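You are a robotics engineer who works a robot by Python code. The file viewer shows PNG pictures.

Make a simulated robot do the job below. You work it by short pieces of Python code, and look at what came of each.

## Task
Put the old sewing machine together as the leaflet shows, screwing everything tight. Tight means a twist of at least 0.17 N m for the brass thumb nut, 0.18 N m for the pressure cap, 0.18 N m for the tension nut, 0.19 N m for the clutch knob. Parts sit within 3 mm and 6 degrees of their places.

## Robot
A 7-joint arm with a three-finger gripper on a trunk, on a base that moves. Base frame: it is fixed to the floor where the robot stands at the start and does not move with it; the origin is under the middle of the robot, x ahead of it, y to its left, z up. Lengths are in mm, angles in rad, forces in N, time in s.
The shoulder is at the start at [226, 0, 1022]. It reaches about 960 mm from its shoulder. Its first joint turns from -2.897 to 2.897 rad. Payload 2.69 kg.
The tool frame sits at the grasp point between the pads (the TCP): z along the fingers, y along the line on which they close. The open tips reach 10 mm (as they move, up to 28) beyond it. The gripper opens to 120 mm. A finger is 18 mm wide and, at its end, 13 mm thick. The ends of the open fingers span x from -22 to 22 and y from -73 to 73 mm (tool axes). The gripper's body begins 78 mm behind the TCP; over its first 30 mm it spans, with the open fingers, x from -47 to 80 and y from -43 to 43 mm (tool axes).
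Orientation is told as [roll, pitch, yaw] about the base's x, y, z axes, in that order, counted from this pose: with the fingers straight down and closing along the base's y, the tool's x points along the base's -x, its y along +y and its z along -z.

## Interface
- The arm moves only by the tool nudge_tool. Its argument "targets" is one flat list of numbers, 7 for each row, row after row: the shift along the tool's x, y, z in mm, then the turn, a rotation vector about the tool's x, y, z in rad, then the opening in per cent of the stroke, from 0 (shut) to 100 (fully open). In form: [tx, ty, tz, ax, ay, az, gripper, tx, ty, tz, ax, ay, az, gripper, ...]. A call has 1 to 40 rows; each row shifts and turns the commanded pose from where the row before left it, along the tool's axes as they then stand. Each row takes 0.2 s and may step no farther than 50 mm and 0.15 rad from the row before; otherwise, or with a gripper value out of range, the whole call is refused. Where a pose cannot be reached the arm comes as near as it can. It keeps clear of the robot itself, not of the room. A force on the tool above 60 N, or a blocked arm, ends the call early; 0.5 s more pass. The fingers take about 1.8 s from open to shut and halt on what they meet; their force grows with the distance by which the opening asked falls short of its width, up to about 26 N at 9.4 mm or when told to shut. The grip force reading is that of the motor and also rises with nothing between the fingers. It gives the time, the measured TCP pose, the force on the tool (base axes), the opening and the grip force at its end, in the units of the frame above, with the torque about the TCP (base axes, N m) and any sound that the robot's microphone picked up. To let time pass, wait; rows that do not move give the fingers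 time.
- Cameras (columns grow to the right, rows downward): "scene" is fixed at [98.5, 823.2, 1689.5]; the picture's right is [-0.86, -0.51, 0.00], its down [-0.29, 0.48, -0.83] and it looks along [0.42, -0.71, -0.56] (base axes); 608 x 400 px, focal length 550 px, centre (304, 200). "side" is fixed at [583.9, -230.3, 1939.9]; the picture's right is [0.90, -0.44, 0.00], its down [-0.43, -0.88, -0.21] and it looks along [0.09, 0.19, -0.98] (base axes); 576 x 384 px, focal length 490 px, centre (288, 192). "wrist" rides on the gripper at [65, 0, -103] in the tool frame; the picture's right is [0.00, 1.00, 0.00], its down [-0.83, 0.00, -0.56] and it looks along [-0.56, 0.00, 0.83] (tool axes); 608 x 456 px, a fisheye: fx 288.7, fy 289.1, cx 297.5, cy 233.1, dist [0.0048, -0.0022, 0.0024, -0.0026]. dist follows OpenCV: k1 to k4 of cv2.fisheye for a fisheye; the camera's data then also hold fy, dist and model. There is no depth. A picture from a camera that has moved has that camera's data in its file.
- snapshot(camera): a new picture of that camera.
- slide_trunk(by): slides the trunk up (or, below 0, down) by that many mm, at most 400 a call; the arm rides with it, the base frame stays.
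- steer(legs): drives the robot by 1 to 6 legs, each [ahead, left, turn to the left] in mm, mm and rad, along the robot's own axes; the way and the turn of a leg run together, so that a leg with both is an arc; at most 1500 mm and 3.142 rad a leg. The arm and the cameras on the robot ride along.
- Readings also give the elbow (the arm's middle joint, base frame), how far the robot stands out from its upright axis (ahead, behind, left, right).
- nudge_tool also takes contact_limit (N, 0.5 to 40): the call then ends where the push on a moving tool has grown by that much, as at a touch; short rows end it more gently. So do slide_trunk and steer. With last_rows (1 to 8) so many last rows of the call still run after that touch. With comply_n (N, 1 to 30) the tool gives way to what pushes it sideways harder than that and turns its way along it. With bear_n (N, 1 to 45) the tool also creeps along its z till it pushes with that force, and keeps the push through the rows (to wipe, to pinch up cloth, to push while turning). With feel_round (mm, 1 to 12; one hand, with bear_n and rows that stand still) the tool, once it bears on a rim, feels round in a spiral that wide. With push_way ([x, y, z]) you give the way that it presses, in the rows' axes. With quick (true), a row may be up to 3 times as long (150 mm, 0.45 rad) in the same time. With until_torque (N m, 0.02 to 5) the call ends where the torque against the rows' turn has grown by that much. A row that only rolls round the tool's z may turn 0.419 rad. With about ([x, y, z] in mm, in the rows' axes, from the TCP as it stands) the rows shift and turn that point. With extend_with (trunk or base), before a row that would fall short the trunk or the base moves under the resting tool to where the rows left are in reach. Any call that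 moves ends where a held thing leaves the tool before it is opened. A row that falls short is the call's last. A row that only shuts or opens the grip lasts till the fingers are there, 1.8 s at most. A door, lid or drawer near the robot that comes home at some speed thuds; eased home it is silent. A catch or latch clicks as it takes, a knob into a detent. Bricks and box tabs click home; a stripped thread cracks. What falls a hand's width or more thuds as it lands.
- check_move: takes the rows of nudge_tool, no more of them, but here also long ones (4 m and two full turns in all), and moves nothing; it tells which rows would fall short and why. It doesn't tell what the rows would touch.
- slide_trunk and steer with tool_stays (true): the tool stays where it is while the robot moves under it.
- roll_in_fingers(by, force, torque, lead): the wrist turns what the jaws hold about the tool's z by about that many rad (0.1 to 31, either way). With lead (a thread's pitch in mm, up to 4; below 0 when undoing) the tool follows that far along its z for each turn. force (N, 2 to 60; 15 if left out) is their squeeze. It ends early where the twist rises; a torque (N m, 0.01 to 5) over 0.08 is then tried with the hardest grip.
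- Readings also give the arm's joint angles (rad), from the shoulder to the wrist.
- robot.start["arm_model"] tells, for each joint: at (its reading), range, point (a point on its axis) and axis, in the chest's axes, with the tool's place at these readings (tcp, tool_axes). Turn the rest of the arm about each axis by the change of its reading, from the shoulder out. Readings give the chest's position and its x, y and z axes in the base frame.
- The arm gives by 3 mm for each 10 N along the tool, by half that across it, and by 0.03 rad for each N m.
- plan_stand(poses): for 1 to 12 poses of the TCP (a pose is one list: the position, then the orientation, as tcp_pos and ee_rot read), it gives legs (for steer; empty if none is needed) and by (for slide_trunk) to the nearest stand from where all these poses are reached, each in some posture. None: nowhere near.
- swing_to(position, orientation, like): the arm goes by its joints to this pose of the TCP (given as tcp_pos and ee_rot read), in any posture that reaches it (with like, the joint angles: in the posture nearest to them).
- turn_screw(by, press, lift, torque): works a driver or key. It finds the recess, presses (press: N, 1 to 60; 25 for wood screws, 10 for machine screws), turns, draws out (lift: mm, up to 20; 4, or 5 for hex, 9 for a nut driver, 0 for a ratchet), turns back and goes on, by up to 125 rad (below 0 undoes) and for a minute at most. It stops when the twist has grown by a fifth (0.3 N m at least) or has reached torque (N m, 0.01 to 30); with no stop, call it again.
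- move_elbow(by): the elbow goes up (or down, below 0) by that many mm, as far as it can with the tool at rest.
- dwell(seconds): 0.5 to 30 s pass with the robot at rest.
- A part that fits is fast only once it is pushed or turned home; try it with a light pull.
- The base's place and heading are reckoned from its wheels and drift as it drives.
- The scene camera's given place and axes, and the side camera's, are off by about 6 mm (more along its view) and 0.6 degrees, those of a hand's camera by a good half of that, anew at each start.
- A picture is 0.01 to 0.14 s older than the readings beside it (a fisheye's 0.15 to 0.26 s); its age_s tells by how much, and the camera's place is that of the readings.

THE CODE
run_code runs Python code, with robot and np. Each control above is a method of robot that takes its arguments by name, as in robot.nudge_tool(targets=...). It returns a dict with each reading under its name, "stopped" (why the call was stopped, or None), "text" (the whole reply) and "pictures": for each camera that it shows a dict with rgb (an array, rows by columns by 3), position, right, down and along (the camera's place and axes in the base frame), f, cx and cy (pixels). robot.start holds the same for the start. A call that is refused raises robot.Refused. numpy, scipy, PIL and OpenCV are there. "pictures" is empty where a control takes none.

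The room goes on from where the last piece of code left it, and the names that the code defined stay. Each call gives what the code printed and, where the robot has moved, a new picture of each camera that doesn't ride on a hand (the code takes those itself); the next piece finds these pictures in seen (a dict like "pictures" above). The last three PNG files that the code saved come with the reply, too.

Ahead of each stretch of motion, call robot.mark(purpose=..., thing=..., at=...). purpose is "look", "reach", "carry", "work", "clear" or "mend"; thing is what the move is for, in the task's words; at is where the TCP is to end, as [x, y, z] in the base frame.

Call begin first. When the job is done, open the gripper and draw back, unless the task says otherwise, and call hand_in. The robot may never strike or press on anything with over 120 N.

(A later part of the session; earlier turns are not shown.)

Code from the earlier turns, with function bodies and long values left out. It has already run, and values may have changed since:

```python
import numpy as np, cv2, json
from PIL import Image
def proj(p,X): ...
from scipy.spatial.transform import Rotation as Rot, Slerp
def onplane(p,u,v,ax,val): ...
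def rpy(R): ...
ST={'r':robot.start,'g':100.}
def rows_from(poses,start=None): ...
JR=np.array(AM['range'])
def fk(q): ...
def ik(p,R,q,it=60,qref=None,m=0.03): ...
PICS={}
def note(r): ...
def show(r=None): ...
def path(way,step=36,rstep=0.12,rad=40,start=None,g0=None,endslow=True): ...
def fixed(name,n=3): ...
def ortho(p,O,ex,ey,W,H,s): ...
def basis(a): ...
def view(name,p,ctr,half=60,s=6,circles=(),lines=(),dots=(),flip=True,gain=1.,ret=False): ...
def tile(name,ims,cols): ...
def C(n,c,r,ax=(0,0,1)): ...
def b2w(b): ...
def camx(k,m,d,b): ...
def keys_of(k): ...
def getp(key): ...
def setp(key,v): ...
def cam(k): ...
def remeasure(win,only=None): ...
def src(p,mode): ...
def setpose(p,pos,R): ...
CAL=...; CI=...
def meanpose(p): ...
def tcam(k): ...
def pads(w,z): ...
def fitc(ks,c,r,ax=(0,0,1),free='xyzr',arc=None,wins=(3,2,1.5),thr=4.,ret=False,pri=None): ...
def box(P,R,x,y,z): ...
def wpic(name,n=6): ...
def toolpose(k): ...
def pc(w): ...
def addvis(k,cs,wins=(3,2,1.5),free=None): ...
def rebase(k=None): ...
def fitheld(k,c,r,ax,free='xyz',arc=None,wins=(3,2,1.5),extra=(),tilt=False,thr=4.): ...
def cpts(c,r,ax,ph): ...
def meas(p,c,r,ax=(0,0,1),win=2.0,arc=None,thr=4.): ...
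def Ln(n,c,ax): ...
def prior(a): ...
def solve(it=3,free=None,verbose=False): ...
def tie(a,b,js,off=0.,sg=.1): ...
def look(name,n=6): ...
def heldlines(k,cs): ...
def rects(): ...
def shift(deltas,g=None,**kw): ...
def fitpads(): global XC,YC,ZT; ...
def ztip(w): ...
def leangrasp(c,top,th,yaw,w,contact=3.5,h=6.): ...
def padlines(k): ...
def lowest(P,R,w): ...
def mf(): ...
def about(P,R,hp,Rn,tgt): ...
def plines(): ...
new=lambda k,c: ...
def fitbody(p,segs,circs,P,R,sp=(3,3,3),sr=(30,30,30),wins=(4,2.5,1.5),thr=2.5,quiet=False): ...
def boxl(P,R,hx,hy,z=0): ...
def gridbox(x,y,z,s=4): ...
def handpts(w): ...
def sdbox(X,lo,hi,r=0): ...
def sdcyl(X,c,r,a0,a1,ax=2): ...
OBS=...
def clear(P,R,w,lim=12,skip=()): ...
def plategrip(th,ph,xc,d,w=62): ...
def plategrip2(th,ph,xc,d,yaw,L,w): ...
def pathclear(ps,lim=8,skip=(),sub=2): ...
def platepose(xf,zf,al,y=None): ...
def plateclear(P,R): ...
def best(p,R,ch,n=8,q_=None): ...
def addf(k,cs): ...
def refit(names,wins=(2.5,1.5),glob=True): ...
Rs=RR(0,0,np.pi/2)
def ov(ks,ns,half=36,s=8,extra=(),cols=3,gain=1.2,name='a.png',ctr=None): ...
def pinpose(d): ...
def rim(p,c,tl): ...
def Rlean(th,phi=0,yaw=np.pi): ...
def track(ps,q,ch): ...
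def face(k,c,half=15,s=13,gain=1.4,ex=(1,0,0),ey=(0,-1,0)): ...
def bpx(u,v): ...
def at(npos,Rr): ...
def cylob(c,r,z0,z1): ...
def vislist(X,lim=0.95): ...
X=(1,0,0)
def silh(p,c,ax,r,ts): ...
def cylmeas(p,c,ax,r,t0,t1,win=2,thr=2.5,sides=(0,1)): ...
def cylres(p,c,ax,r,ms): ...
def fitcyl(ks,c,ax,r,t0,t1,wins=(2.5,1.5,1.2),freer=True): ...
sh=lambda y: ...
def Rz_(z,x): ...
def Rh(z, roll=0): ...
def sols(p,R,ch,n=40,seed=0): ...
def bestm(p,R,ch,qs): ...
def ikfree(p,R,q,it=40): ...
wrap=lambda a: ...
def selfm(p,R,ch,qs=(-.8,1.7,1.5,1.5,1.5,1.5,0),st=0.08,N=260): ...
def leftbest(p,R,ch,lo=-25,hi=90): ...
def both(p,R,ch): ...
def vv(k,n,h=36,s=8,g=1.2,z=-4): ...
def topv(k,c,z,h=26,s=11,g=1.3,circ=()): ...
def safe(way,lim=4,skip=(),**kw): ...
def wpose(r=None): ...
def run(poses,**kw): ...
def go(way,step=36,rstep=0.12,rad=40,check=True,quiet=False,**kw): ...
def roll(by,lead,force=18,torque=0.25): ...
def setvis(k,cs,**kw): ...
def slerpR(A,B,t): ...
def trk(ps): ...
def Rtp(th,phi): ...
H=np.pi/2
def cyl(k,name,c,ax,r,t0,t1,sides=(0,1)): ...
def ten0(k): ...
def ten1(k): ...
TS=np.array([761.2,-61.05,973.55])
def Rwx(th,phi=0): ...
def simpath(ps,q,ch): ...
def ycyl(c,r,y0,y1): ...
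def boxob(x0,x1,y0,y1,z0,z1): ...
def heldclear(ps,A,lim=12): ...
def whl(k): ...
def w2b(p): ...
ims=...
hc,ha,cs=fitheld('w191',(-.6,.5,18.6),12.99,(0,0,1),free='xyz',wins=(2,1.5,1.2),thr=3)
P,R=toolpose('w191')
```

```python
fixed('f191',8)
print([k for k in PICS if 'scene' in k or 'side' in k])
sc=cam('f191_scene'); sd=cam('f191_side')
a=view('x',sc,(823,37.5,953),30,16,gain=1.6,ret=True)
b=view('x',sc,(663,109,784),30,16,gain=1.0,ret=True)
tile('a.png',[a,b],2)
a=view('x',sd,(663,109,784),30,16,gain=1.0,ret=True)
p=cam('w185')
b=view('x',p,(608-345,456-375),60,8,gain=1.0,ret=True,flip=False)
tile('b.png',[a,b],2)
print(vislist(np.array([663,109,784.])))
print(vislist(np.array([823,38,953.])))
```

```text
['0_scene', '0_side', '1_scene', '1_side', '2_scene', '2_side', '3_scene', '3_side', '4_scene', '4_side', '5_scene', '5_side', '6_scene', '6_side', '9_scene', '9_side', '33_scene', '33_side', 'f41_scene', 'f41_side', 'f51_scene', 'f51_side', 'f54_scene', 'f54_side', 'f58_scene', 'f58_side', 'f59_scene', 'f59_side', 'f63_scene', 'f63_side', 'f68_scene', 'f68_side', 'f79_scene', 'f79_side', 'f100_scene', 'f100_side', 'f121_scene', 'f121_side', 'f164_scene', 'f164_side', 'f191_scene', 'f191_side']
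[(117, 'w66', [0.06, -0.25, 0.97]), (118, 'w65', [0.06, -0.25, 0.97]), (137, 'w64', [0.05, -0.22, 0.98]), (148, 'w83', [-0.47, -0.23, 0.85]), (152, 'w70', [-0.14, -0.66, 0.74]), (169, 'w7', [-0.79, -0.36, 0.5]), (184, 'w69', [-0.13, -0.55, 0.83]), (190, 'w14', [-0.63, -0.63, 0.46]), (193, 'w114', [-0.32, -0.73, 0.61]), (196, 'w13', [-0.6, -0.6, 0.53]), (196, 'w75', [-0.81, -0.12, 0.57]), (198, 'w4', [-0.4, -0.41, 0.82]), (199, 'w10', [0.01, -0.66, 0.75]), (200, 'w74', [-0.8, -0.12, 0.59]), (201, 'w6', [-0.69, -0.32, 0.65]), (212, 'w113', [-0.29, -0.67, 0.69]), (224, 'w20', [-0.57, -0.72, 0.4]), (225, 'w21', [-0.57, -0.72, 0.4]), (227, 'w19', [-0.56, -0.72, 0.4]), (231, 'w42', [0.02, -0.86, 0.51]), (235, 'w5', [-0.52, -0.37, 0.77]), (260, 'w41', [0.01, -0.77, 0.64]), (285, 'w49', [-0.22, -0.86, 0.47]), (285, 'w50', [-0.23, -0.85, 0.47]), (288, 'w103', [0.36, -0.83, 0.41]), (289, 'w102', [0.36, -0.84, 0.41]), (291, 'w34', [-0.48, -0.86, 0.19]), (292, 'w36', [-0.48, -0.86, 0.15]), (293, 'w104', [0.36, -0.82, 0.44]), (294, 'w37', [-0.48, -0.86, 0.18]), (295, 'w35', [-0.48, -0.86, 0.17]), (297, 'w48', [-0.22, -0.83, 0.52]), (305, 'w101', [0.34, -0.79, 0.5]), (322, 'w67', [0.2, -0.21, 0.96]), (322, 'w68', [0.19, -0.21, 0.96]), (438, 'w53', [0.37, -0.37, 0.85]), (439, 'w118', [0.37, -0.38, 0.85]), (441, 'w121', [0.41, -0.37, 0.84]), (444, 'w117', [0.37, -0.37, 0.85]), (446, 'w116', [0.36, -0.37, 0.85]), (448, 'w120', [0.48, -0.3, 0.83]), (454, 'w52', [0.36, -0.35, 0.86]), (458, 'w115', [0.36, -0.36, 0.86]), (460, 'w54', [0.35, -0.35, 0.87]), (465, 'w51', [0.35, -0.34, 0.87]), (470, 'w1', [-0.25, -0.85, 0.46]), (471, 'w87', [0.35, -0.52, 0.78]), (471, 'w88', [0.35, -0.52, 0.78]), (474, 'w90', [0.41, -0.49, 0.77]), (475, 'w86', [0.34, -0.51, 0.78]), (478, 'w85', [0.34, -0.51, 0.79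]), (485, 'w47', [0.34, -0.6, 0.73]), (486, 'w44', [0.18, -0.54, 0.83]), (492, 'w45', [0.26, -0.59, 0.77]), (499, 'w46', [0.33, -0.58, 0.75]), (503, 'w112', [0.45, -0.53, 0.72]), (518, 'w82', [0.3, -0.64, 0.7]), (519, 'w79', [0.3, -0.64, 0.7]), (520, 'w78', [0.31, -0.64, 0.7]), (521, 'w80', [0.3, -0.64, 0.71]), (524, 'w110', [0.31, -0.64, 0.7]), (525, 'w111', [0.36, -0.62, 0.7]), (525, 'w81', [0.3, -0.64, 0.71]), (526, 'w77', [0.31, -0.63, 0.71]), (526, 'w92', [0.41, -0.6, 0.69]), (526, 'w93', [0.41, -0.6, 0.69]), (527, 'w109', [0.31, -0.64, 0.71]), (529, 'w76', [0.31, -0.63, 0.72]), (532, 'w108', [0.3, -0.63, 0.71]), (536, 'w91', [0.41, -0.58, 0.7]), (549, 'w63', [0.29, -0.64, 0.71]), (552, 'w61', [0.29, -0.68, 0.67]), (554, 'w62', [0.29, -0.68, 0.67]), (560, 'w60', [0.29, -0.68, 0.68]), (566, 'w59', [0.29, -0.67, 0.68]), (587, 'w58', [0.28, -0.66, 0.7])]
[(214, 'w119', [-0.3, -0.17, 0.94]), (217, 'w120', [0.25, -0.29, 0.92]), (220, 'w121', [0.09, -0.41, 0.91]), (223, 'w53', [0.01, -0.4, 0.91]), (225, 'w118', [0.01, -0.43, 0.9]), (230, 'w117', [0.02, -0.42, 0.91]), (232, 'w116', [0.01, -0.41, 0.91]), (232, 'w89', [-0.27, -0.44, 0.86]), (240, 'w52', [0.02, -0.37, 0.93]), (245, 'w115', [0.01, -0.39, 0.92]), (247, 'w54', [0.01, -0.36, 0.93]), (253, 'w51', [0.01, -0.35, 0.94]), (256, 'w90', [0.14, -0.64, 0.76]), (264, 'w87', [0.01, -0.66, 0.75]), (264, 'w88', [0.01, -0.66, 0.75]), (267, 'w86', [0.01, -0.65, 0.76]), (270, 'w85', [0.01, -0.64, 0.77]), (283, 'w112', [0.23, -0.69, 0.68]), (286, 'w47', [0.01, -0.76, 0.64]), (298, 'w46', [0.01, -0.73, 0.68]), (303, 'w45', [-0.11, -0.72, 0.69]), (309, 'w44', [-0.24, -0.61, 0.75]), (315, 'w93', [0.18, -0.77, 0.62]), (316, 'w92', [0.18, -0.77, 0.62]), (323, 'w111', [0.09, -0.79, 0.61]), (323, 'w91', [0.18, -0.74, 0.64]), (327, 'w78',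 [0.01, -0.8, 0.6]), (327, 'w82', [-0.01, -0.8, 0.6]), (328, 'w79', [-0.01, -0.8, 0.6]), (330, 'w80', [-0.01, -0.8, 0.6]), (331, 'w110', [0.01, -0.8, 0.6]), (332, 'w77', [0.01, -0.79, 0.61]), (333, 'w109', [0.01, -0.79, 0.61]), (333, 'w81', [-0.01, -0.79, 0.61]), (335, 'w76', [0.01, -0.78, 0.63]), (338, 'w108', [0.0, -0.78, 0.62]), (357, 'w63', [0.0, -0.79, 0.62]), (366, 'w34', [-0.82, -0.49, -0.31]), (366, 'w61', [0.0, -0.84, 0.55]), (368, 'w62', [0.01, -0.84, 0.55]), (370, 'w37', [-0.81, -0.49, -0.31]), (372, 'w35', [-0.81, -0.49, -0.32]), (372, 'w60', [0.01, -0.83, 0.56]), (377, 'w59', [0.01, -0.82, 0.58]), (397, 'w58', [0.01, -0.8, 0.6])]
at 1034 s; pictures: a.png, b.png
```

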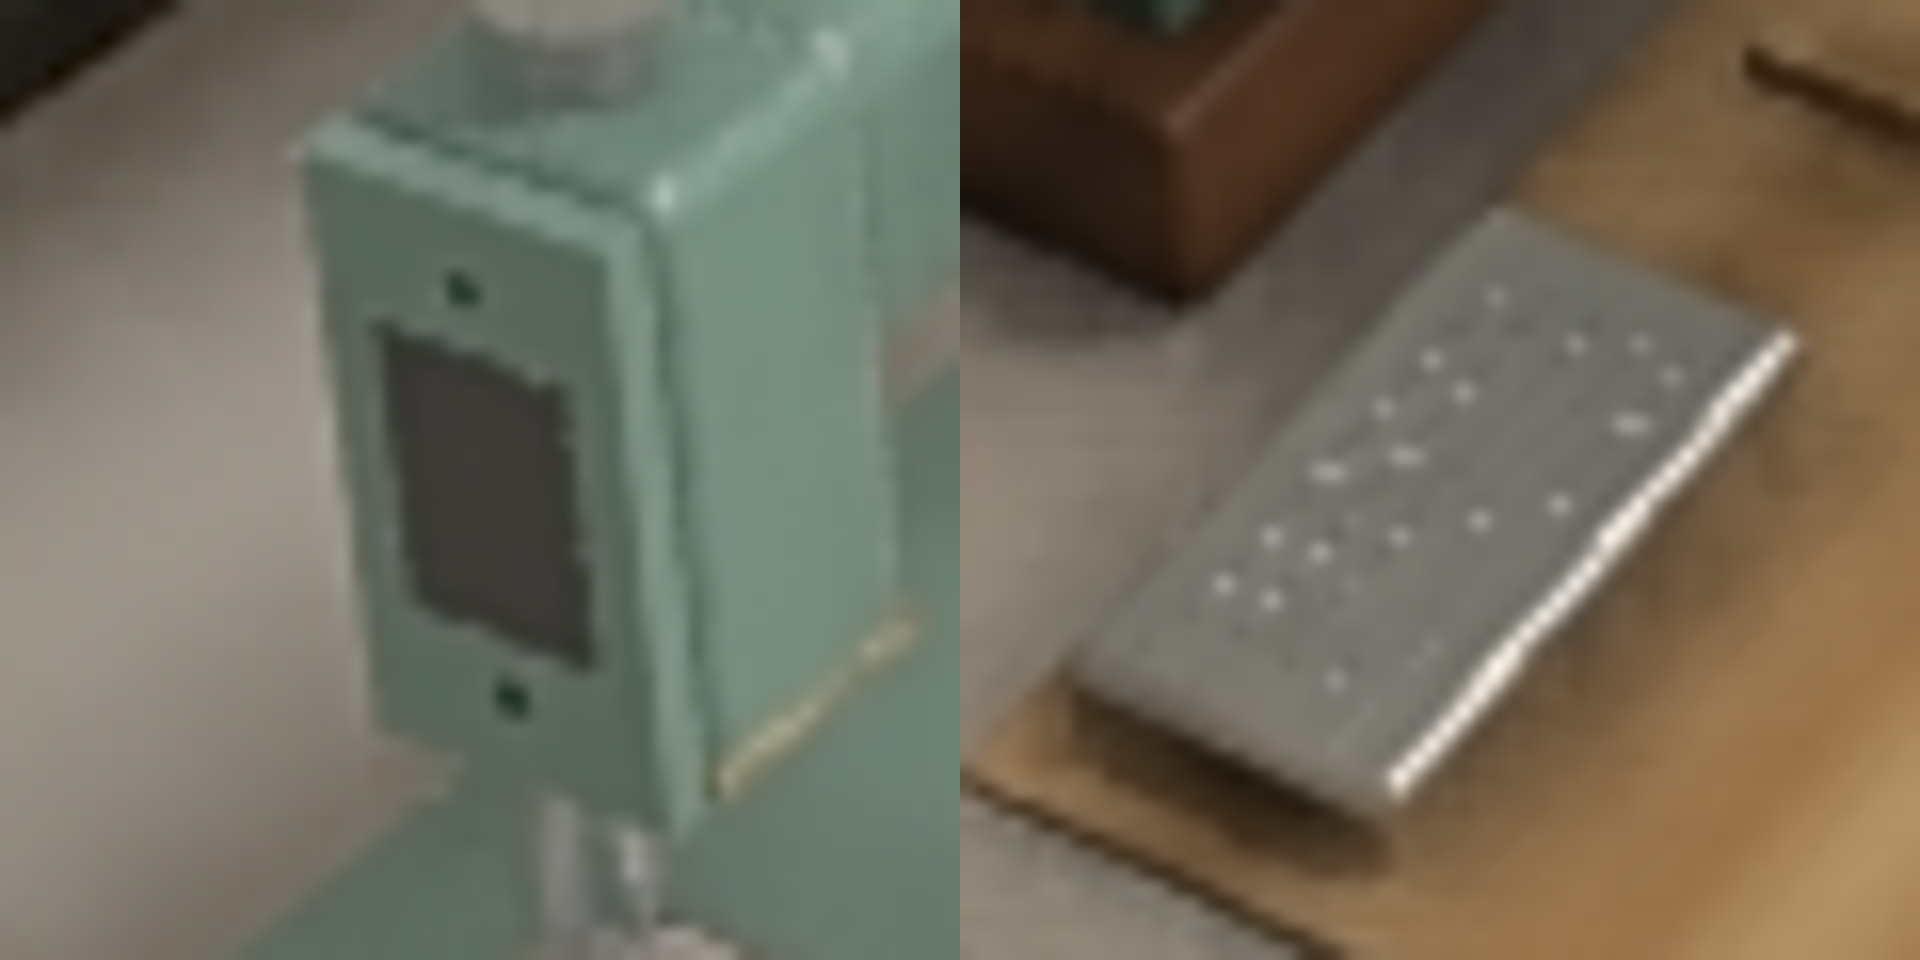

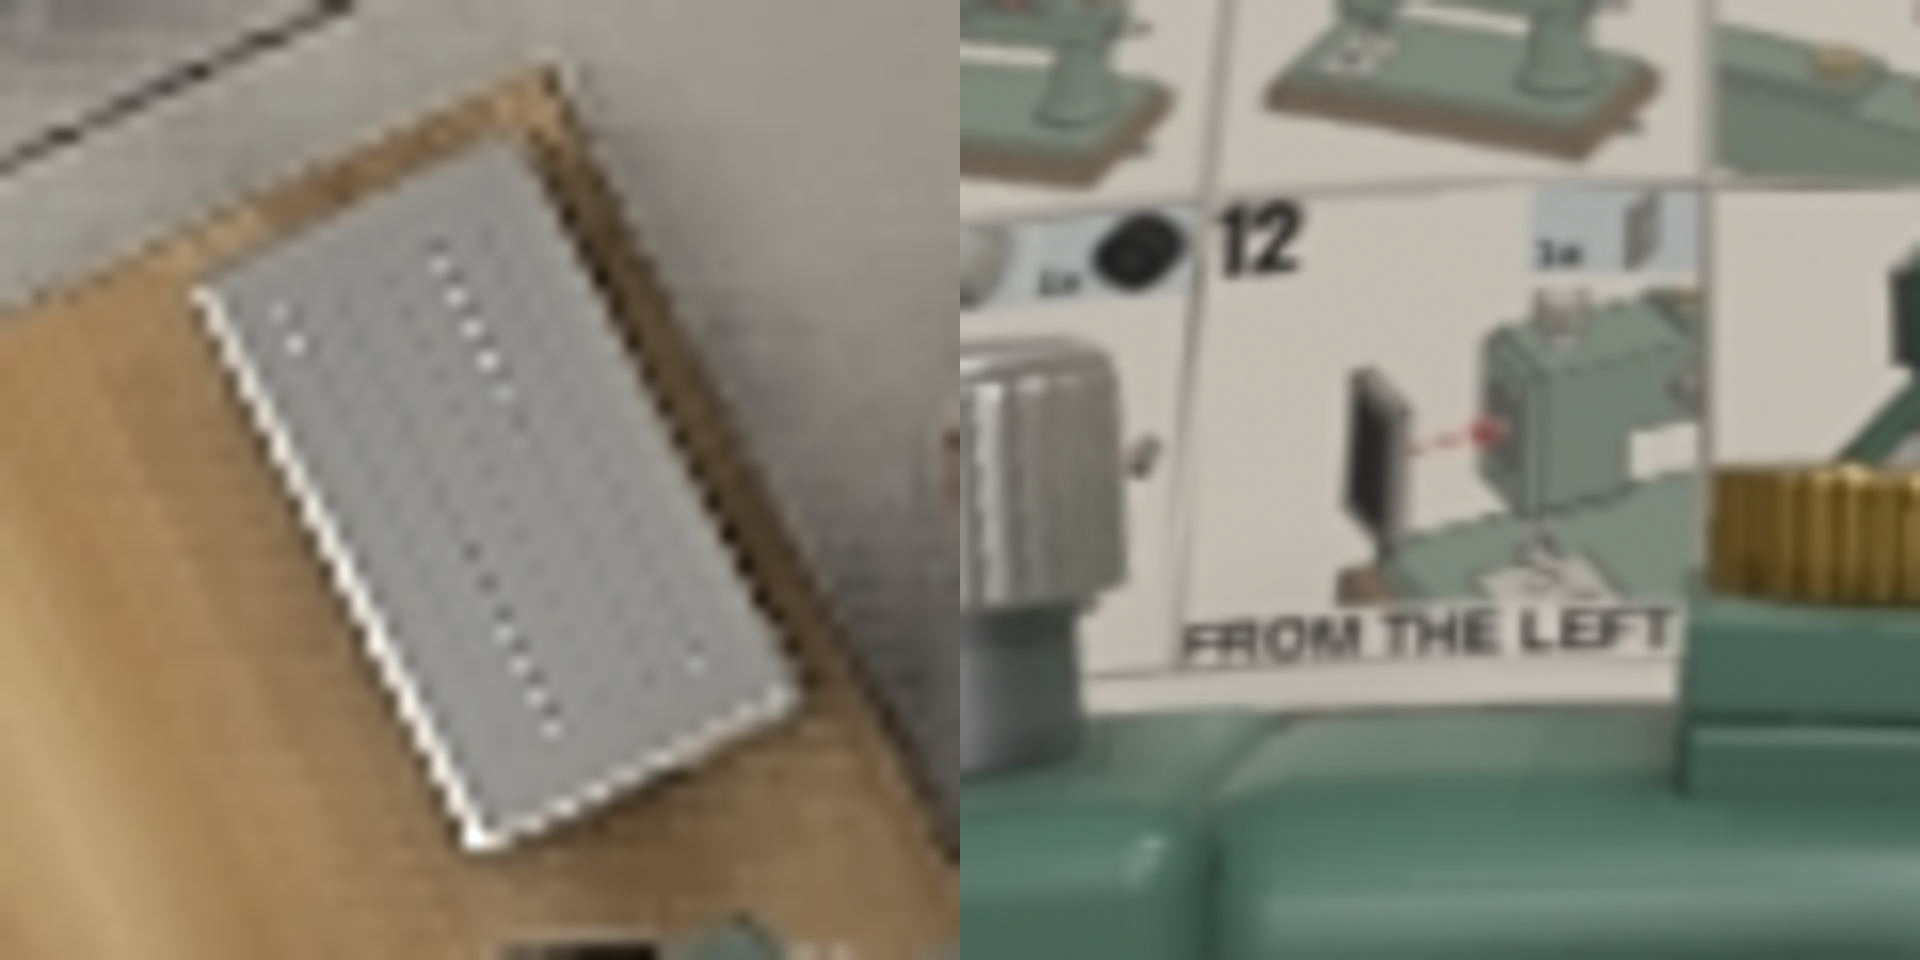

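```python
def unview(p,ctr,half,s,u,v,flip=True):
    uv=proj(p,ctr); x0=int(round(uv[0]-half)); y0=int(round(uv[1]-half))
    if flip and p.get('model')=='fisheye': u=2*half*s-1-u; v=2*half*s-1-v
    return x0+(u+.5)/s-.5, y0+(v+.5)/s-.5
for nm,(u,v) in dict(h1=(462,290),h2=(511,698),tl=(303,152),tr=(608,258),bl=(376,725),br=(672,840),wtl=(378,325),wtr=(568,390),wbl=(418,603),wbr=(596,675)).items():
    print(nm,onplane(sc,*unview(sc,(823,37.5,953),30,16,u,v),1,37.5))
FP=np.array([663,109,780.])
ims=[view('x',cam(k),FP,h,s,gain=1.4,ret=True) for k,h,s in (('w66',160,2),('w36',40,8),('w34',40,8),('w20',64,5),('w103',64,5),('w42',64,5))]
tile('a.png',ims,3)
ks=[k for k in PICS if k.startswith('w') and k[1:].isdigit() and int(k[1:])>121]
out=[]
for k in ks:
    q=cam(k); d=FP-q['position']; n=np.linalg.norm(d)
    uv=proj(q,FP)
    if d@q['along']/n>0.55 and 20<uv[0]<590 and 20<uv[1]<380: out.append((int(n),k,np.round(-d/n,2).tolist()))
print(sorted(out)[:30])
```

```text
h1 [823.48  37.5  986.63]
h2 [823.76  37.5  914.22]
tl [ 850.48   37.5  1001.28]
tr [ 795.5    37.5  1001.49]
bl [851.27  37.5  898.93]
br [795.75  37.5  898.77]
wtl [840.42  37.5  974.83]
wtr [805.74  37.5  975.47]
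wbl [839.68  37.5  925.66]
wbr [806.74  37.5  924.74]
[(175, 'w174', [-0.01, -0.72, 0.69]), (203, 'w172', [-0.01, -0.63, 0.77]), (243, 'w122', [-0.14, -0.51, 0.85]), (245, 'w123', [-0.14, -0.53, 0.84]), (308, 'w138', [-0.38, -0.83, 0.41]), (314, 'w136', [-0.37, -0.82, 0.44]), (405, 'w182', [-0.16, -0.91, 0.38]), (540, 'w128', [0.42, -0.61, 0.68]), (540, 'w129', [0.42, -0.61, 0.68]), (544, 'w127', [0.41, -0.61, 0.68]), (548, 'w134', [0.41, -0.6, 0.68]), (548, 'w135', [0.41, -0.6, 0.68]), (576, 'w133', [0.39, -0.57, 0.72]), (585, 'w126', [0.38, -0.56, 0.73]), (588, 'w132', [0.38, -0.56, 0.74]), (596, 'w170', [0.37, -0.87, 0.33]), (598, 'w169', [0.37, -0.87, 0.33]), (599, 'w168', [0.37, -0.87, 0.33]), (612, 'w179', [0.37, -0.87, 0.32]), (614, 'w178', [0.37, -0.87, 0.32]), (615, 'w167', [0.37, -0.87, 0.32]), (617, 'w176', [0.37, -0.88, 0.32]), (617, 'w177', [0.37, -0.88, 0.32]), (622, 'w166', [0.36, -0.88, 0.32]), (623, 'w171', [0.36, -0.88, 0.31]), (625, 'w165', [0.36, -0.88, 0.31]), (626, 'w175', [0.36, -0.88, 0.32]), (640, 'w164', [0.35, -0.88, 0.31])]
at 1034 s; pictures: a.png
```

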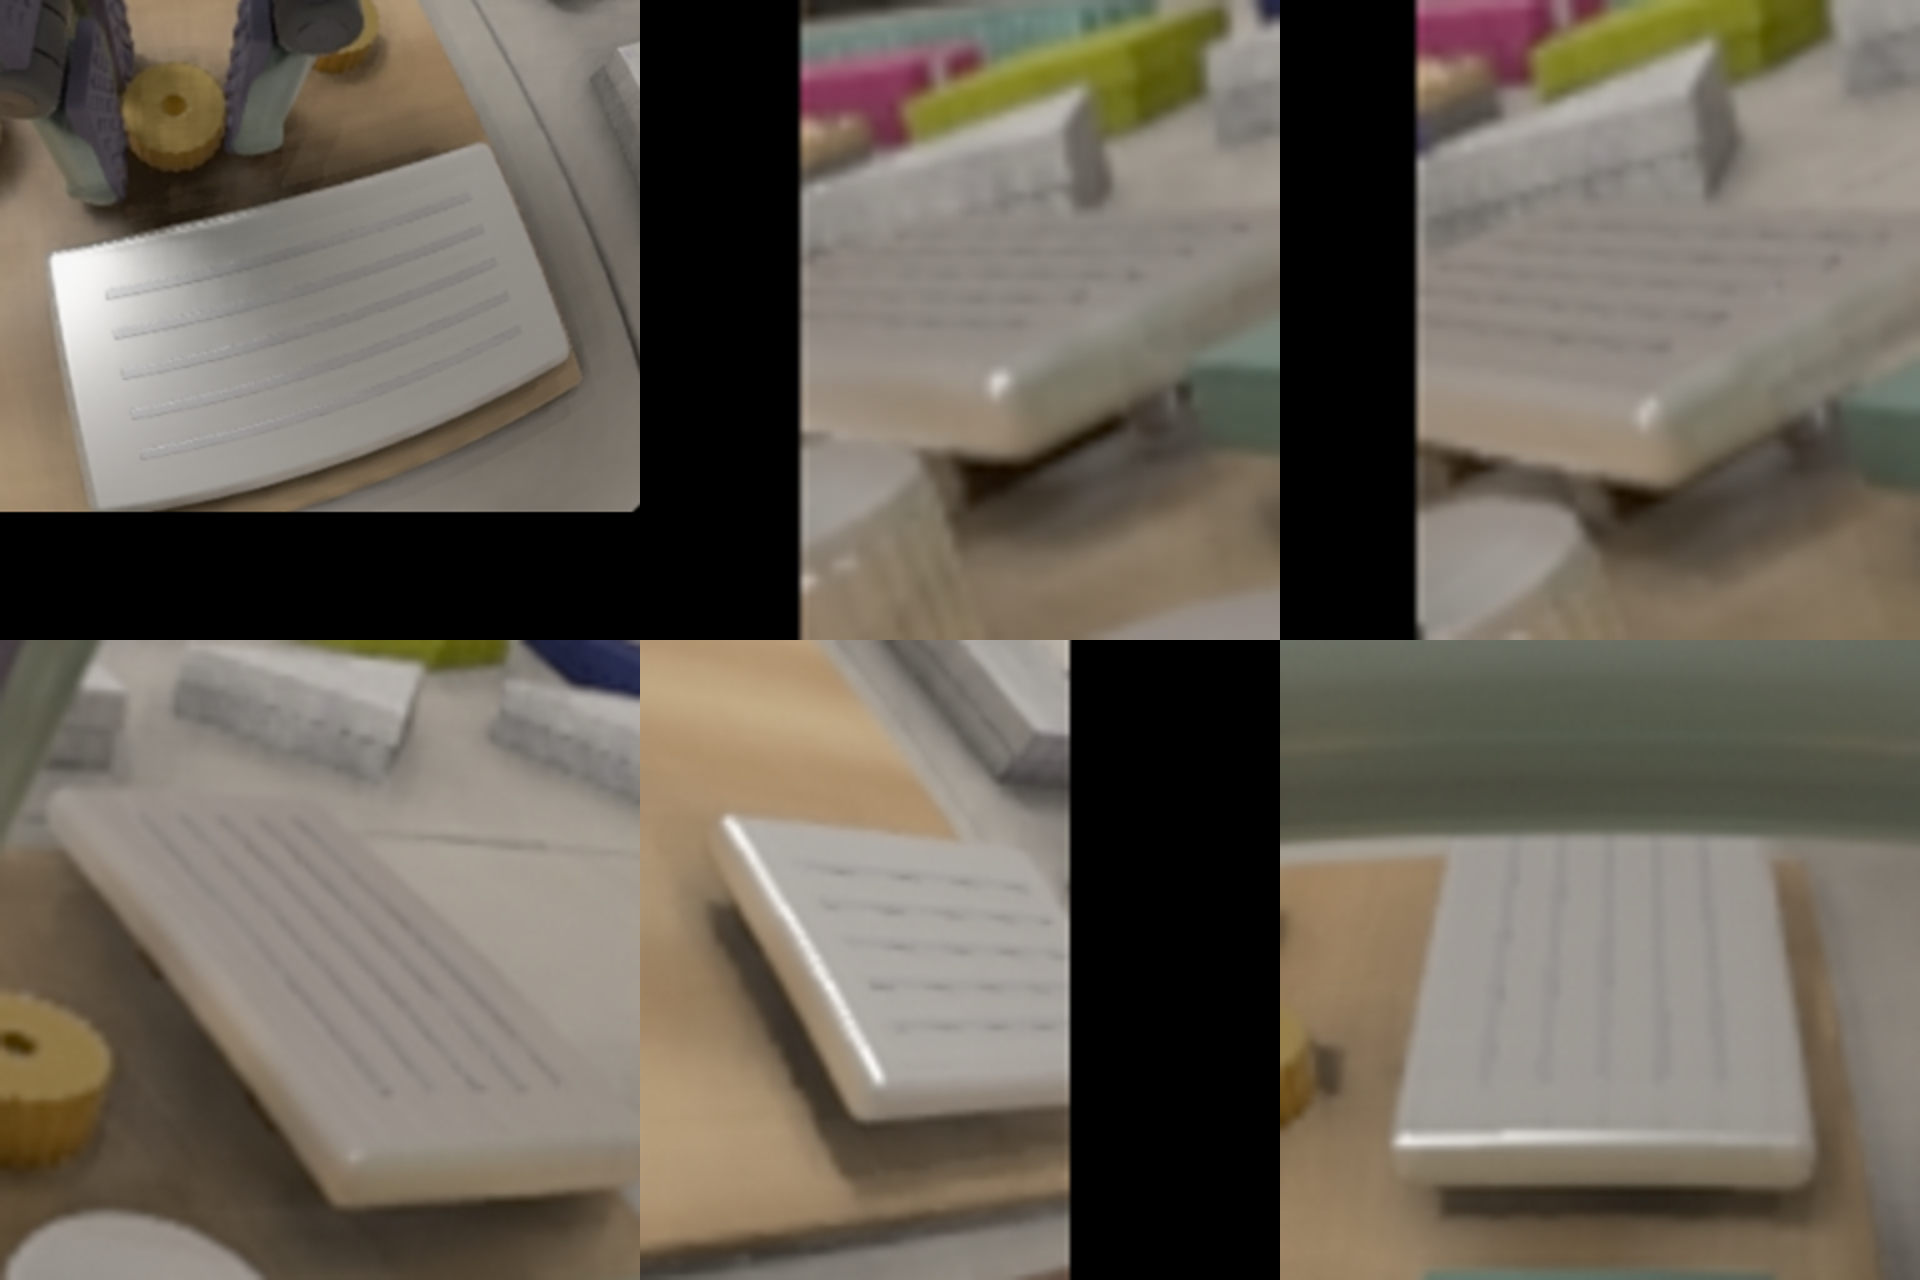

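```python
Rf=Rwx(-H,H); print(Rf.round(2))
def plist(p,R):
    return list(map(float,w2b(p)))+list(map(float,rpy(R)))
print(robot.plan_stand(poses=[plist((663,109,802),Rs),plist((823.4,64.5,950),Rf),plist((800,130,950),Rf)])['text'])
```

```text
[[ 0. -1.  0.]
 [-0. -0. -1.]
 [ 1.  0. -0.]]
code293:6: UserWarning: Gimbal lock detected. Setting third angle to zero since it is not possible to uniquely determine all angles.
  print(robot.plan_stand(poses=[plist((663,109,802),Rs),plist((823.4,64.5,950),Rf),plist((800,130,950),Rf)])['text'])
legs: [[225.0, 525.0, 0.0]]
by: 0.0
at 1034 s; pictures: scene, side
```

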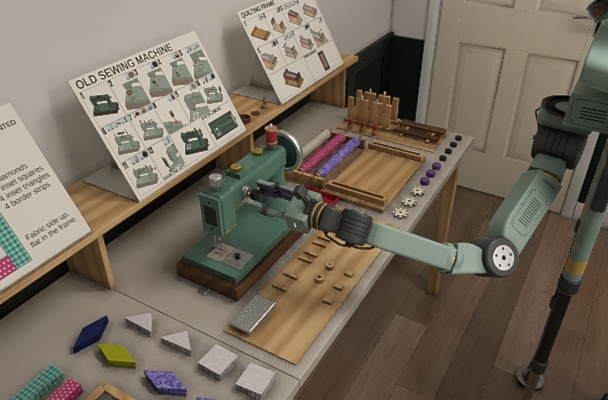

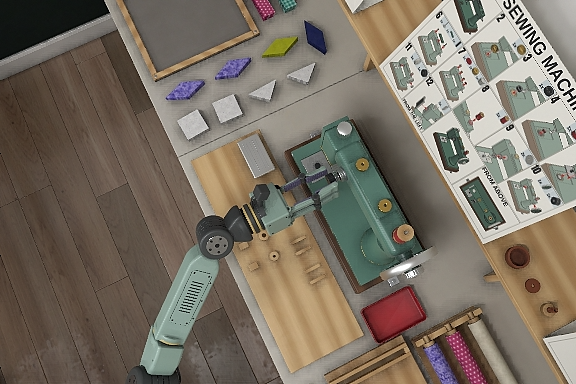

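```python
r=ST['r']; ch0=np.array(r['chest position']); qn=np.array(r['joint angles'])
Pn,Rnow=wpose()
phn=Rot.from_matrix(Rtp(H,0).T@Rnow).as_rotvec(); print(phn)
HOV=np.array([610,-30,885.])
w1=[(Pn+[-34,0,0],Rnow,40),((650,-52,955),Rtp(.7*H,.2),48),(HOV,Rs,58)]
ps1=path(w1,40,.13,45,start=(Pn,Rnow),g0=32)
T1=track(ps1,qn,ch0); print(len(ps1),T1[-1],fk(T1[-1][2])[2][3]+ch0,min(t[1] for t in T1))
def sim(bx,by,verbose=False):
    ch=np.array([bx+126,by+1,1022.5]); q=T1[-1][2]; ms=[]
    for t in np.linspace(0,1,40):
        c=ch0+t*(ch-ch0); q,e=ik(HOV-c,Rs,q,40); ms.append(np.min(np.minimum(q-JR[:,0],JR[:,1]-q)))
        if verbose and int(t*39)%6==0: print('  steer %.2f'%ms[-1],q,fk(q)[2][3]+c)
    w2=[((663,109,850),Rs,58),((663,109,802),Rs,58)]
    T2=track(path(w2,40,.13,45,start=(HOV,Rs),g0=58),q,ch); q=T2[-1][2]
    w3=[((663,109,840),Rs,0),((715,135,915),Rwx(-.5*H,H),0),((800,135,945),Rf,0),((823.4,100,950),Rf,0),((823.4,64,950),Rf,0)]
    T3=track(path(w3,36,.11,45,start=(np.array([663,109,802.]),Rs),g0=0),q,ch)
    print((bx,by),'steer m %.2f'%min(ms),'pick m %.2f'%T2[-1][1],q,'carry m %.2f e %.3f'%(min(t[1] for t in T3),max(t[0] for t in T3)),'end',T3[-1][2],'elb',fk(T3[-1][2])[2][3]+ch)
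    if verbose:
        for e,m,q in T3: print('  %.3f %.2f'%(e,m),q,fk(q)[2][3]+ch)
for b in [(30,100),(30,0),(30,200),(80,100),(80,0),(-20,150),(80,200),(120,50)]: sim(*b)
sim(30,100,True)
```

```text
[ 0.   -0.   -0.36]
21 (np.float64(5.919063186591624e-07), np.float64(0.2376162674840978), array([-1.26,  1.64,  1.34,  0.71,  1.71,  1.77,  2.12])) [ 327.31 -245.69 1053.91] 0.2376162674840978
(30, 100) steer m 0.13 pick m 0.30 [-1.08  1.47  1.48  2.14  1.6   1.7   0.52] carry m 0.28 e 0.000 end [-0.88  0.99  0.95  1.35  0.8   1.44  1.2 ] elb [478.45 323.09 843.53]
(30, 0) steer m 0.13 pick m 0.26 [-1.29  1.43  1.45  2.09  1.63  1.74  0.79] carry m 0.23 e 0.000 end [-0.94  1.09  0.94  1.13  0.71  1.64  1.29] elb [473.45 248.72 873.54]
(30, 200) steer m 0.13 pick m 0.35 [-0.83  1.52  1.5   2.11  1.58  1.66  0.29] carry m 0.32 e 0.000 end [-0.76  0.94  0.95  1.47  0.91  1.26  1.13] elb [495.29 387.8  825.82]
(80, 100) steer m 0.12 pick m 0.26 [-1.17  1.48  1.49  2.3   1.58  1.69  0.44] carry m 0.27 e 0.000 end [-1.02  0.93  1.02  1.57  0.8   1.39  1.13] elb [487.78 340.38 821.28]
(80, 0) steer m 0.12 pick m 0.26 [-1.41  1.43  1.46  2.25  1.61  1.75  0.74] carry m 0.22 e 0.000 end [-1.09  1.02  1.01  1.37  0.69  1.58  1.22] elb [477.41 268.11 849.  ]
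(-20, 150) steer m 0.14 pick m 0.32 [-0.88  1.49  1.48  1.96  1.61  1.69  0.5 ] carry m 0.29 e 0.000 end [-0.68  1.05  0.88  1.17  0.84  1.41  1.25] elb [474.17 332.77 861.62]
(80, 200) steer m 0.13 pick m 0.30 [-0.88  1.54  1.51  2.27  1.56  1.64  0.18] carry m 0.30 e 0.000 end [-0.89  0.87  1.04  1.69  0.93  1.21  1.05] elb [509.62 405.65 804.58]
(120, 50) steer m 0.06 pick m 0.15 [-1.38  1.46  1.48  2.41  1.58  1.72  0.54] carry m 0.16 e 0.000 end [-1.19  0.93  1.08  1.64  0.74  1.45  1.14] elb [486.4  315.3  819.36]
  steer 0.24 [-1.26  1.64  1.34  0.71  1.71  1.77  2.12] [ 327.31 -245.69 1053.91]
  steer 0.18 [-1.45  1.57  1.3   1.31  1.65  1.83  1.73] [ 270.97 -118.5  1030.45]
  steer 0.14 [-1.5   1.53  1.28  1.67  1.59  1.87  1.41] [ 264.    -10.86 1016.5 ]
  steer 0.13 [-1.47  1.51  1.27  1.93  1.52  1.88  1.11] [ 287.32   90.96 1010.24]
  steer 0.15 [-1.35  1.52  1.26  2.12  1.46  1.86  0.8 ] [ 339.22  184.66 1013.17]
  steer 0.15 [-1.32  1.52  1.26  2.14  1.45  1.86  0.75] [ 350.52  198.87 1014.6 ]
  steer 0.19 [-1.11  1.56  1.27  2.23  1.4   1.81  0.44] [ 430.44  270.27 1028.11]
  steer 0.24 [-0.89  1.6   1.3   2.23  1.38  1.77  0.21] [ 503.08  306.94 1043.13]
(30, 100) steer m 0.13 pick m 0.30 [-1.08  1.47  1.48  2.14  1.6   1.7   0.52] carry m 0.28 e 0.000 end [-0.88  0.99  0.95  1.35  0.8   1.44  1.2 ] elb [478.45 323.09 843.53]
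  0.000 0.28 [-1.08  1.5   1.43  2.14  1.56  1.73  0.52] [ 456.86  401.05 1001.06]
  0.000 0.28 [-1.09  1.5   1.37  2.11  1.5   1.73  0.55] [ 451.82  404.61 1004.91]
  0.000 0.30 [-1.13  1.46  1.33  2.08  1.45  1.71  0.61] [439.61 411.18 992.29]
  0.000 0.32 [-1.16  1.42  1.28  2.04  1.4   1.68  0.68] [429.67 415.32 979.16]
  0.000 0.34 [-1.18  1.38  1.25  1.99  1.35  1.67  0.74] [421.99 417.35 965.9 ]
  0.000 0.35 [-1.19  1.34  1.21  1.94  1.29  1.65  0.79] [416.45 417.6  952.81]
  0.000 0.36 [-1.2   1.3   1.18  1.89  1.24  1.64  0.84] [412.87 416.33 940.09]
  0.000 0.37 [-1.2   1.26  1.15  1.83  1.18  1.64  0.89] [411.23 413.66 927.72]
  0.000 0.38 [-1.19  1.23  1.12  1.77  1.13  1.63  0.93] [412.16 409.07 915.08]
  0.000 0.39 [-1.18  1.19  1.09  1.71  1.08  1.61  0.98] [415.42 402.58 902.21]
  0.000 0.40 [-1.15  1.15  1.07  1.65  1.03  1.6   1.02] [420.15 394.72 889.76]
  0.000 0.41 [-1.13  1.11  1.05  1.58  0.99  1.59  1.06] [425.69 386.   878.23]
  0.000 0.42 [-1.09  1.08  1.02  1.52  0.93  1.59  1.1 ] [431.97 376.51 867.69]
  0.000 0.43 [-1.06  1.04  0.99  1.45  0.88  1.58  1.14] [438.91 366.3  858.19]
  0.000 0.43 [-1.02  1.02  0.96  1.38  0.82  1.57  1.18] [446.45 355.42 849.78]
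  0.000 0.45 [-0.97  0.99  0.94  1.32  0.77  1.56  1.22] [456.26 343.15 843.35]
  0.000 0.49 [-0.91  1.01  0.94  1.3   0.78  1.51  1.22] [472.37 333.11 848.89]
  0.000 0.54 [-0.88  1.    0.95  1.33  0.79  1.46  1.21] [477.22 326.16 845.86]
  0.000 0.57 [-0.88  0.99  0.95  1.35  0.8   1.44  1.2 ] [478.45 323.09 843.53]
at 1034 s; pictures: none, as the robot has not moved
```

```python
for b in [(30,100),(-20,100),(-40,60),(-42,120),(-60,150),(-20,20)]:
    ch=np.array([b[0]+126,b[1]+1,1022.5])
    sim(*b)
    S=selfm((823.4,64,950),Rf,ch,st=.1,N=160)
    S=sorted([s for s in S if -60<s[0]<90],key=lambda s:s[0])
    print('   ',[(int(s[0]),round(float(s[1]),2),np.round(s[3]).astype(int).tolist()) for s in S[::max(1,len(S)//9)]])
sd=cam('f191_side')
O=np.array([440,520,785.]); 
im=ortho(sd,O,np.array([1,0,0.]),np.array([0,-1,0.]),560,520,1.6)
Image.fromarray(im).save('a.png') if isinstance(im,np.ndarray) else im.save('a.png')
```

```text
(30, 100) steer m 0.13 pick m 0.30 [-1.08  1.47  1.48  2.14  1.6   1.7   0.52] carry m 0.28 e 0.000 end [-0.88  0.99  0.95  1.35  0.8   1.44  1.2 ] elb [478.45 323.09 843.53]
    [(-59, 0.46, [487, 289, 817]), (-38, 0.63, [474, 342, 865]), (-23, 0.72, [471, 369, 908]), (-8, 0.77, [472, 384, 956]), (5, 0.62, [477, 387, 1007]), (20, 0.47, [486, 378, 1055]), (35, 0.32, [499, 357, 1100]), (50, 0.19, [515, 326, 1137]), (64, -0.07, [532, 288, 1164]), (78, -0.34, [548, 246, 1179])]
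(-20, 100) steer m 0.14 pick m 0.30 [-0.99  1.47  1.47  1.97  1.62  1.71  0.61] carry m 0.27 e 0.000 end [-0.73  1.08  0.88  1.09  0.8   1.51  1.29] elb [469.84 298.42 873.33]
    [(-59, 0.41, [476, 270, 852]), (-51, 0.47, [472, 289, 865]), (-41, 0.53, [468, 308, 883]), (-22, 0.63, [464, 335, 926]), (-3, 0.67, [466, 348, 976]), (15, 0.55, [473, 345, 1028]), (34, 0.39, [485, 326, 1075]), (53, 0.09, [500, 292, 1111]), (72, -0.24, [516, 250, 1134])]
(-40, 60) steer m 0.14 pick m 0.29 [-1.04  1.46  1.45  1.89  1.64  1.72  0.73] carry m 0.26 e 0.000 end [-0.68  1.17  0.85  0.86  0.77  1.63  1.37] elb [467.65 253.75 902.69]
    [(-59, 0.3, [474, 232, 885]), (-36, 0.42, [465, 266, 917]), (-20, 0.48, [462, 281, 945]), (-5, 0.51, [463, 289, 976]), (10, 0.5, [467, 289, 1008]), (26, 0.47, [473, 280, 1039]), (42, 0.26, [482, 264, 1066]), (58, -0.01, [493, 241, 1086]), (74, -0.29, [505, 214, 1098]), (89, -0.57, [516, 185, 1103])]
(-42, 120) steer m 0.14 pick m 0.31 [-0.91  1.48  1.46  1.89  1.63  1.7   0.6 ] carry m 0.28 e 0.000 end [-0.64  1.11  0.85  0.99  0.81  1.51  1.32] elb [467.55 298.42 884.81]
    [(-58, 0.43, [472, 276, 868]), (-51, 0.48, [469, 291, 878]), (-40, 0.54, [466, 310, 897]), (-21, 0.62, [464, 334, 936]), (-1, 0.66, [466, 344, 982]), (17, 0.55, [472, 339, 1028]), (36, 0.37, [482, 320, 1069]), (55, 0.05, [495, 289, 1101]), (74, -0.29, [508, 249, 1120])]
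(-60, 150) steer m 0.14 pick m 0.32 [-0.82  1.49  1.47  1.81  1.63  1.69  0.58] carry m 0.29 e 0.000 end [-0.55  1.14  0.83  0.91  0.83  1.49  1.34] elb [466.18 305.88 893.13]
    [(-59, 0.45, [469, 285, 878]), (-37, 0.58, [465, 322, 910]), (-21, 0.63, [464, 339, 939]), (-6, 0.67, [466, 347, 972]), (8, 0.62, [469, 348, 1006]), (24, 0.51, [475, 339, 1038]), (39, 0.31, [482, 322, 1067]), (55, 0.05, [490, 298, 1090]), (70, -0.22, [498, 269, 1105]), (85, -0.5, [506, 237, 1112])]
(-20, 20) steer m 0.14 pick m 0.28 [-1.15  1.45  1.45  1.94  1.64  1.73  0.79] carry m 0.20 e 0.000 end [-0.76  1.16  0.88  0.88  0.74  1.68  1.37] elb [470.71 235.47 900.98]
    [(-58, 0.25, [478, 214, 883]), (-35, 0.37, [467, 248, 916]), (-19, 0.43, [463, 263, 946]), (-3, 0.45, [464, 271, 979]), (12, 0.45, [468, 270, 1013]), (28, 0.42, [477, 260, 1045]), (44, 0.23, [488, 243, 1072]), (60, -0.05, [501, 219, 1092]), (76, -0.33, [514, 192, 1104])]
at 1034 s; pictures: a.png
```

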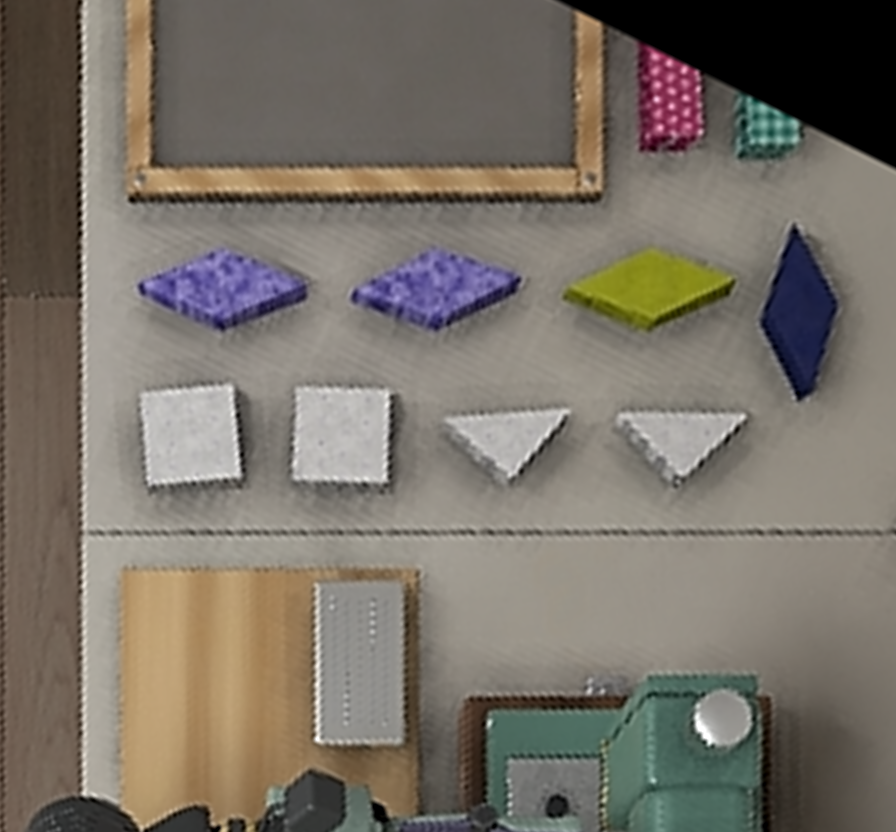

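```python
ST['cmd']=wpose(); Pn,Rnow=ST['cmd']
OBS['tnut2']=lambda X_:ycyl((TS[1],0,TS[2]),13.5,759,772)(X_[:,[1,0,2]])
HOV=np.array([610,-28,865.])
robot.mark(purpose='clear',thing='tension nut',at=w2b(Pn+[-30,0,0]))
w1=[(Pn+[-30,0,0],Rnow,36),((655,-52,950),Rtp(.7*H,.2),46),(HOV,Rs,58)]
ps=path(w1,40,.13,45); print(pathclear(ps,10)); print(robot.check_move(targets=rows_from(ps))['text'])
go(w1[:1],step=22)
robot.mark(purpose='reach',thing='face plate',at=w2b((663,109,802)))
safe(w1[1:],step=40,rstep=.13,rad=45,skip=('tnut2',))
r=note(robot.steer(legs=[[22,617,0]],tool_stays=True)); show(r); print(r['robot x, y, heading'])
```

```text
[(0, (7.4, 'f1tip', 'tnut2'))]
every row is in reach
t 1034.7 tcp [711.4, -52.6, 972.3] rot [1.565, 1.215, -1.571] F [-0.7, 0.2, 0.6] T [-0.01, -0.02, -0.03] w 43.0 gf 0.1 stop None
   q [-1.536, 0.956, 0.798, 1.379, 1.421, 0.759, 0.499] elb [220.4, -269.9, 835.2] chest [83.6, -576.3, 1022.7]
    ["joints allow a turn about the tool's z of: [2.443, -5.061]"]
   world [710.76 -61.07 972.3 ] err [-1.   -0.65 -0.3 ] [0.   0.7  1.87]
t 1039.5 tcp [609.7, -21.0, 866.2] rot [0.001, -0.002, 1.573] F [-0.3, 0.3, 0.0] T [-0.01, -0.03, 0.0] w 68.8 gf 0.0 stop None
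   q [-1.241, 1.616, 1.356, 0.656, 1.716, 1.735, 2.159] elb [331.2, -248.2, 1049.6] chest [83.7, -576.2, 1022.7]
    ["joints allow a turn about the tool's z of: [0.698, -5.236]"]
   world [609.12 -29.29 866.2 ] err [-0.88 -1.29  1.2 ] [2.   1.   0.49]
t 1052.5 tcp [605.0, -10.4, 866.8] rot [-0.003, -0.002, 1.584] F [-0.2, -0.1, -0.7] T [0.02, 0.0, 0.02] w 68.8 gf 0.1 stop None
   q [-0.885, 1.524, 1.328, 2.115, 1.487, 1.805, 0.333] elb [455.0, 309.6, 1018.1] chest [101.6, 45.6, 1023.2]
[-22.1, 43.2, 0.012]
at 1052 s; pictures: scene, side
```

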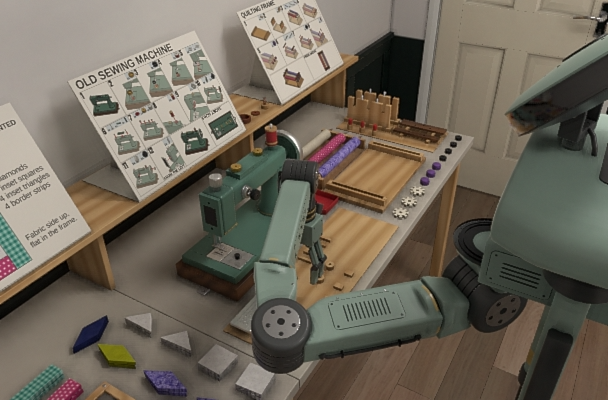

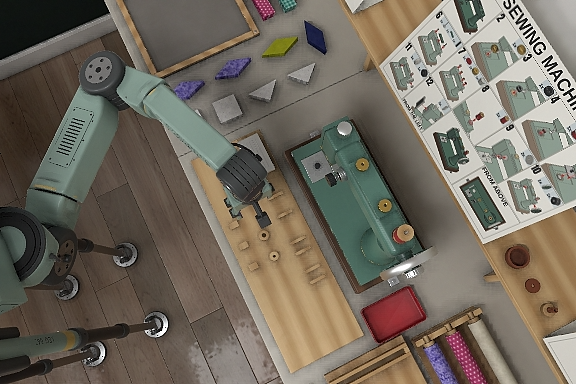

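```python
ST['stand']=3; CAL['b'][3]=CAL['b'][2].copy(); ST['cmd']=wpose(); print(CAL['b'])
look('w192')
view('a.png',cam('w192'),(304,228),(304,228),2,circles=[(CI[n]['c'],CI[n]['r']) for n in ['sstand','pstand','knob2']],lines=[[(636,58,784),(691,58,784),(691,160,784),(636,160,784),(636,58,784)],[(CI['Lfront']['c'][0],y,CI['Lfront']['c'][2]) for y in (-200,30)]],gain=1.3)
print({n:CI[n] for n in ('Lfront','Lleft','Lback','Lright','knob2','sstand','pstand')})
```

```text
{0: array([0., 0., 0.]), 1: array([ 0.53, -6.21, -0.6 ]), 2: array([-0.72, -8.53, -1.72]), 3: array([-0.72, -8.53, -1.72])}
{'Lfront': {'c': array([741.18,   0.  , 820.72]), 'r': 0.0, 'ax': 1}, 'Lleft': {'c': array([  0.  ,  68.82, 820.65]), 'r': 0.0, 'ax': 0}, 'Lback': {'c': array([905.43,   0.  , 820.71]), 'r': 0.0, 'ax': 1}, 'Lright': {'c': array([   0.  , -280.97,  820.72]), 'r': 0.0, 'ax': 0}, 'knob2': {'c': array([779.45,   8.33, 832.16]), 'r': 6.890327618332489, 'ax': array([0., 0., 1.])}, 'sstand': {'c': array([596.26, -76.33, 777.68]), 'r': 11.78008922547721, 'ax': array([0., 0., 1.])}, 'pstand': {'c': array([ 596.42, -131.29,  777.76]), 'r': 10.850585387788371, 'ax': array([0., 0., 1.])}}
at 1053 s; pictures: scene, side, a.png
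```

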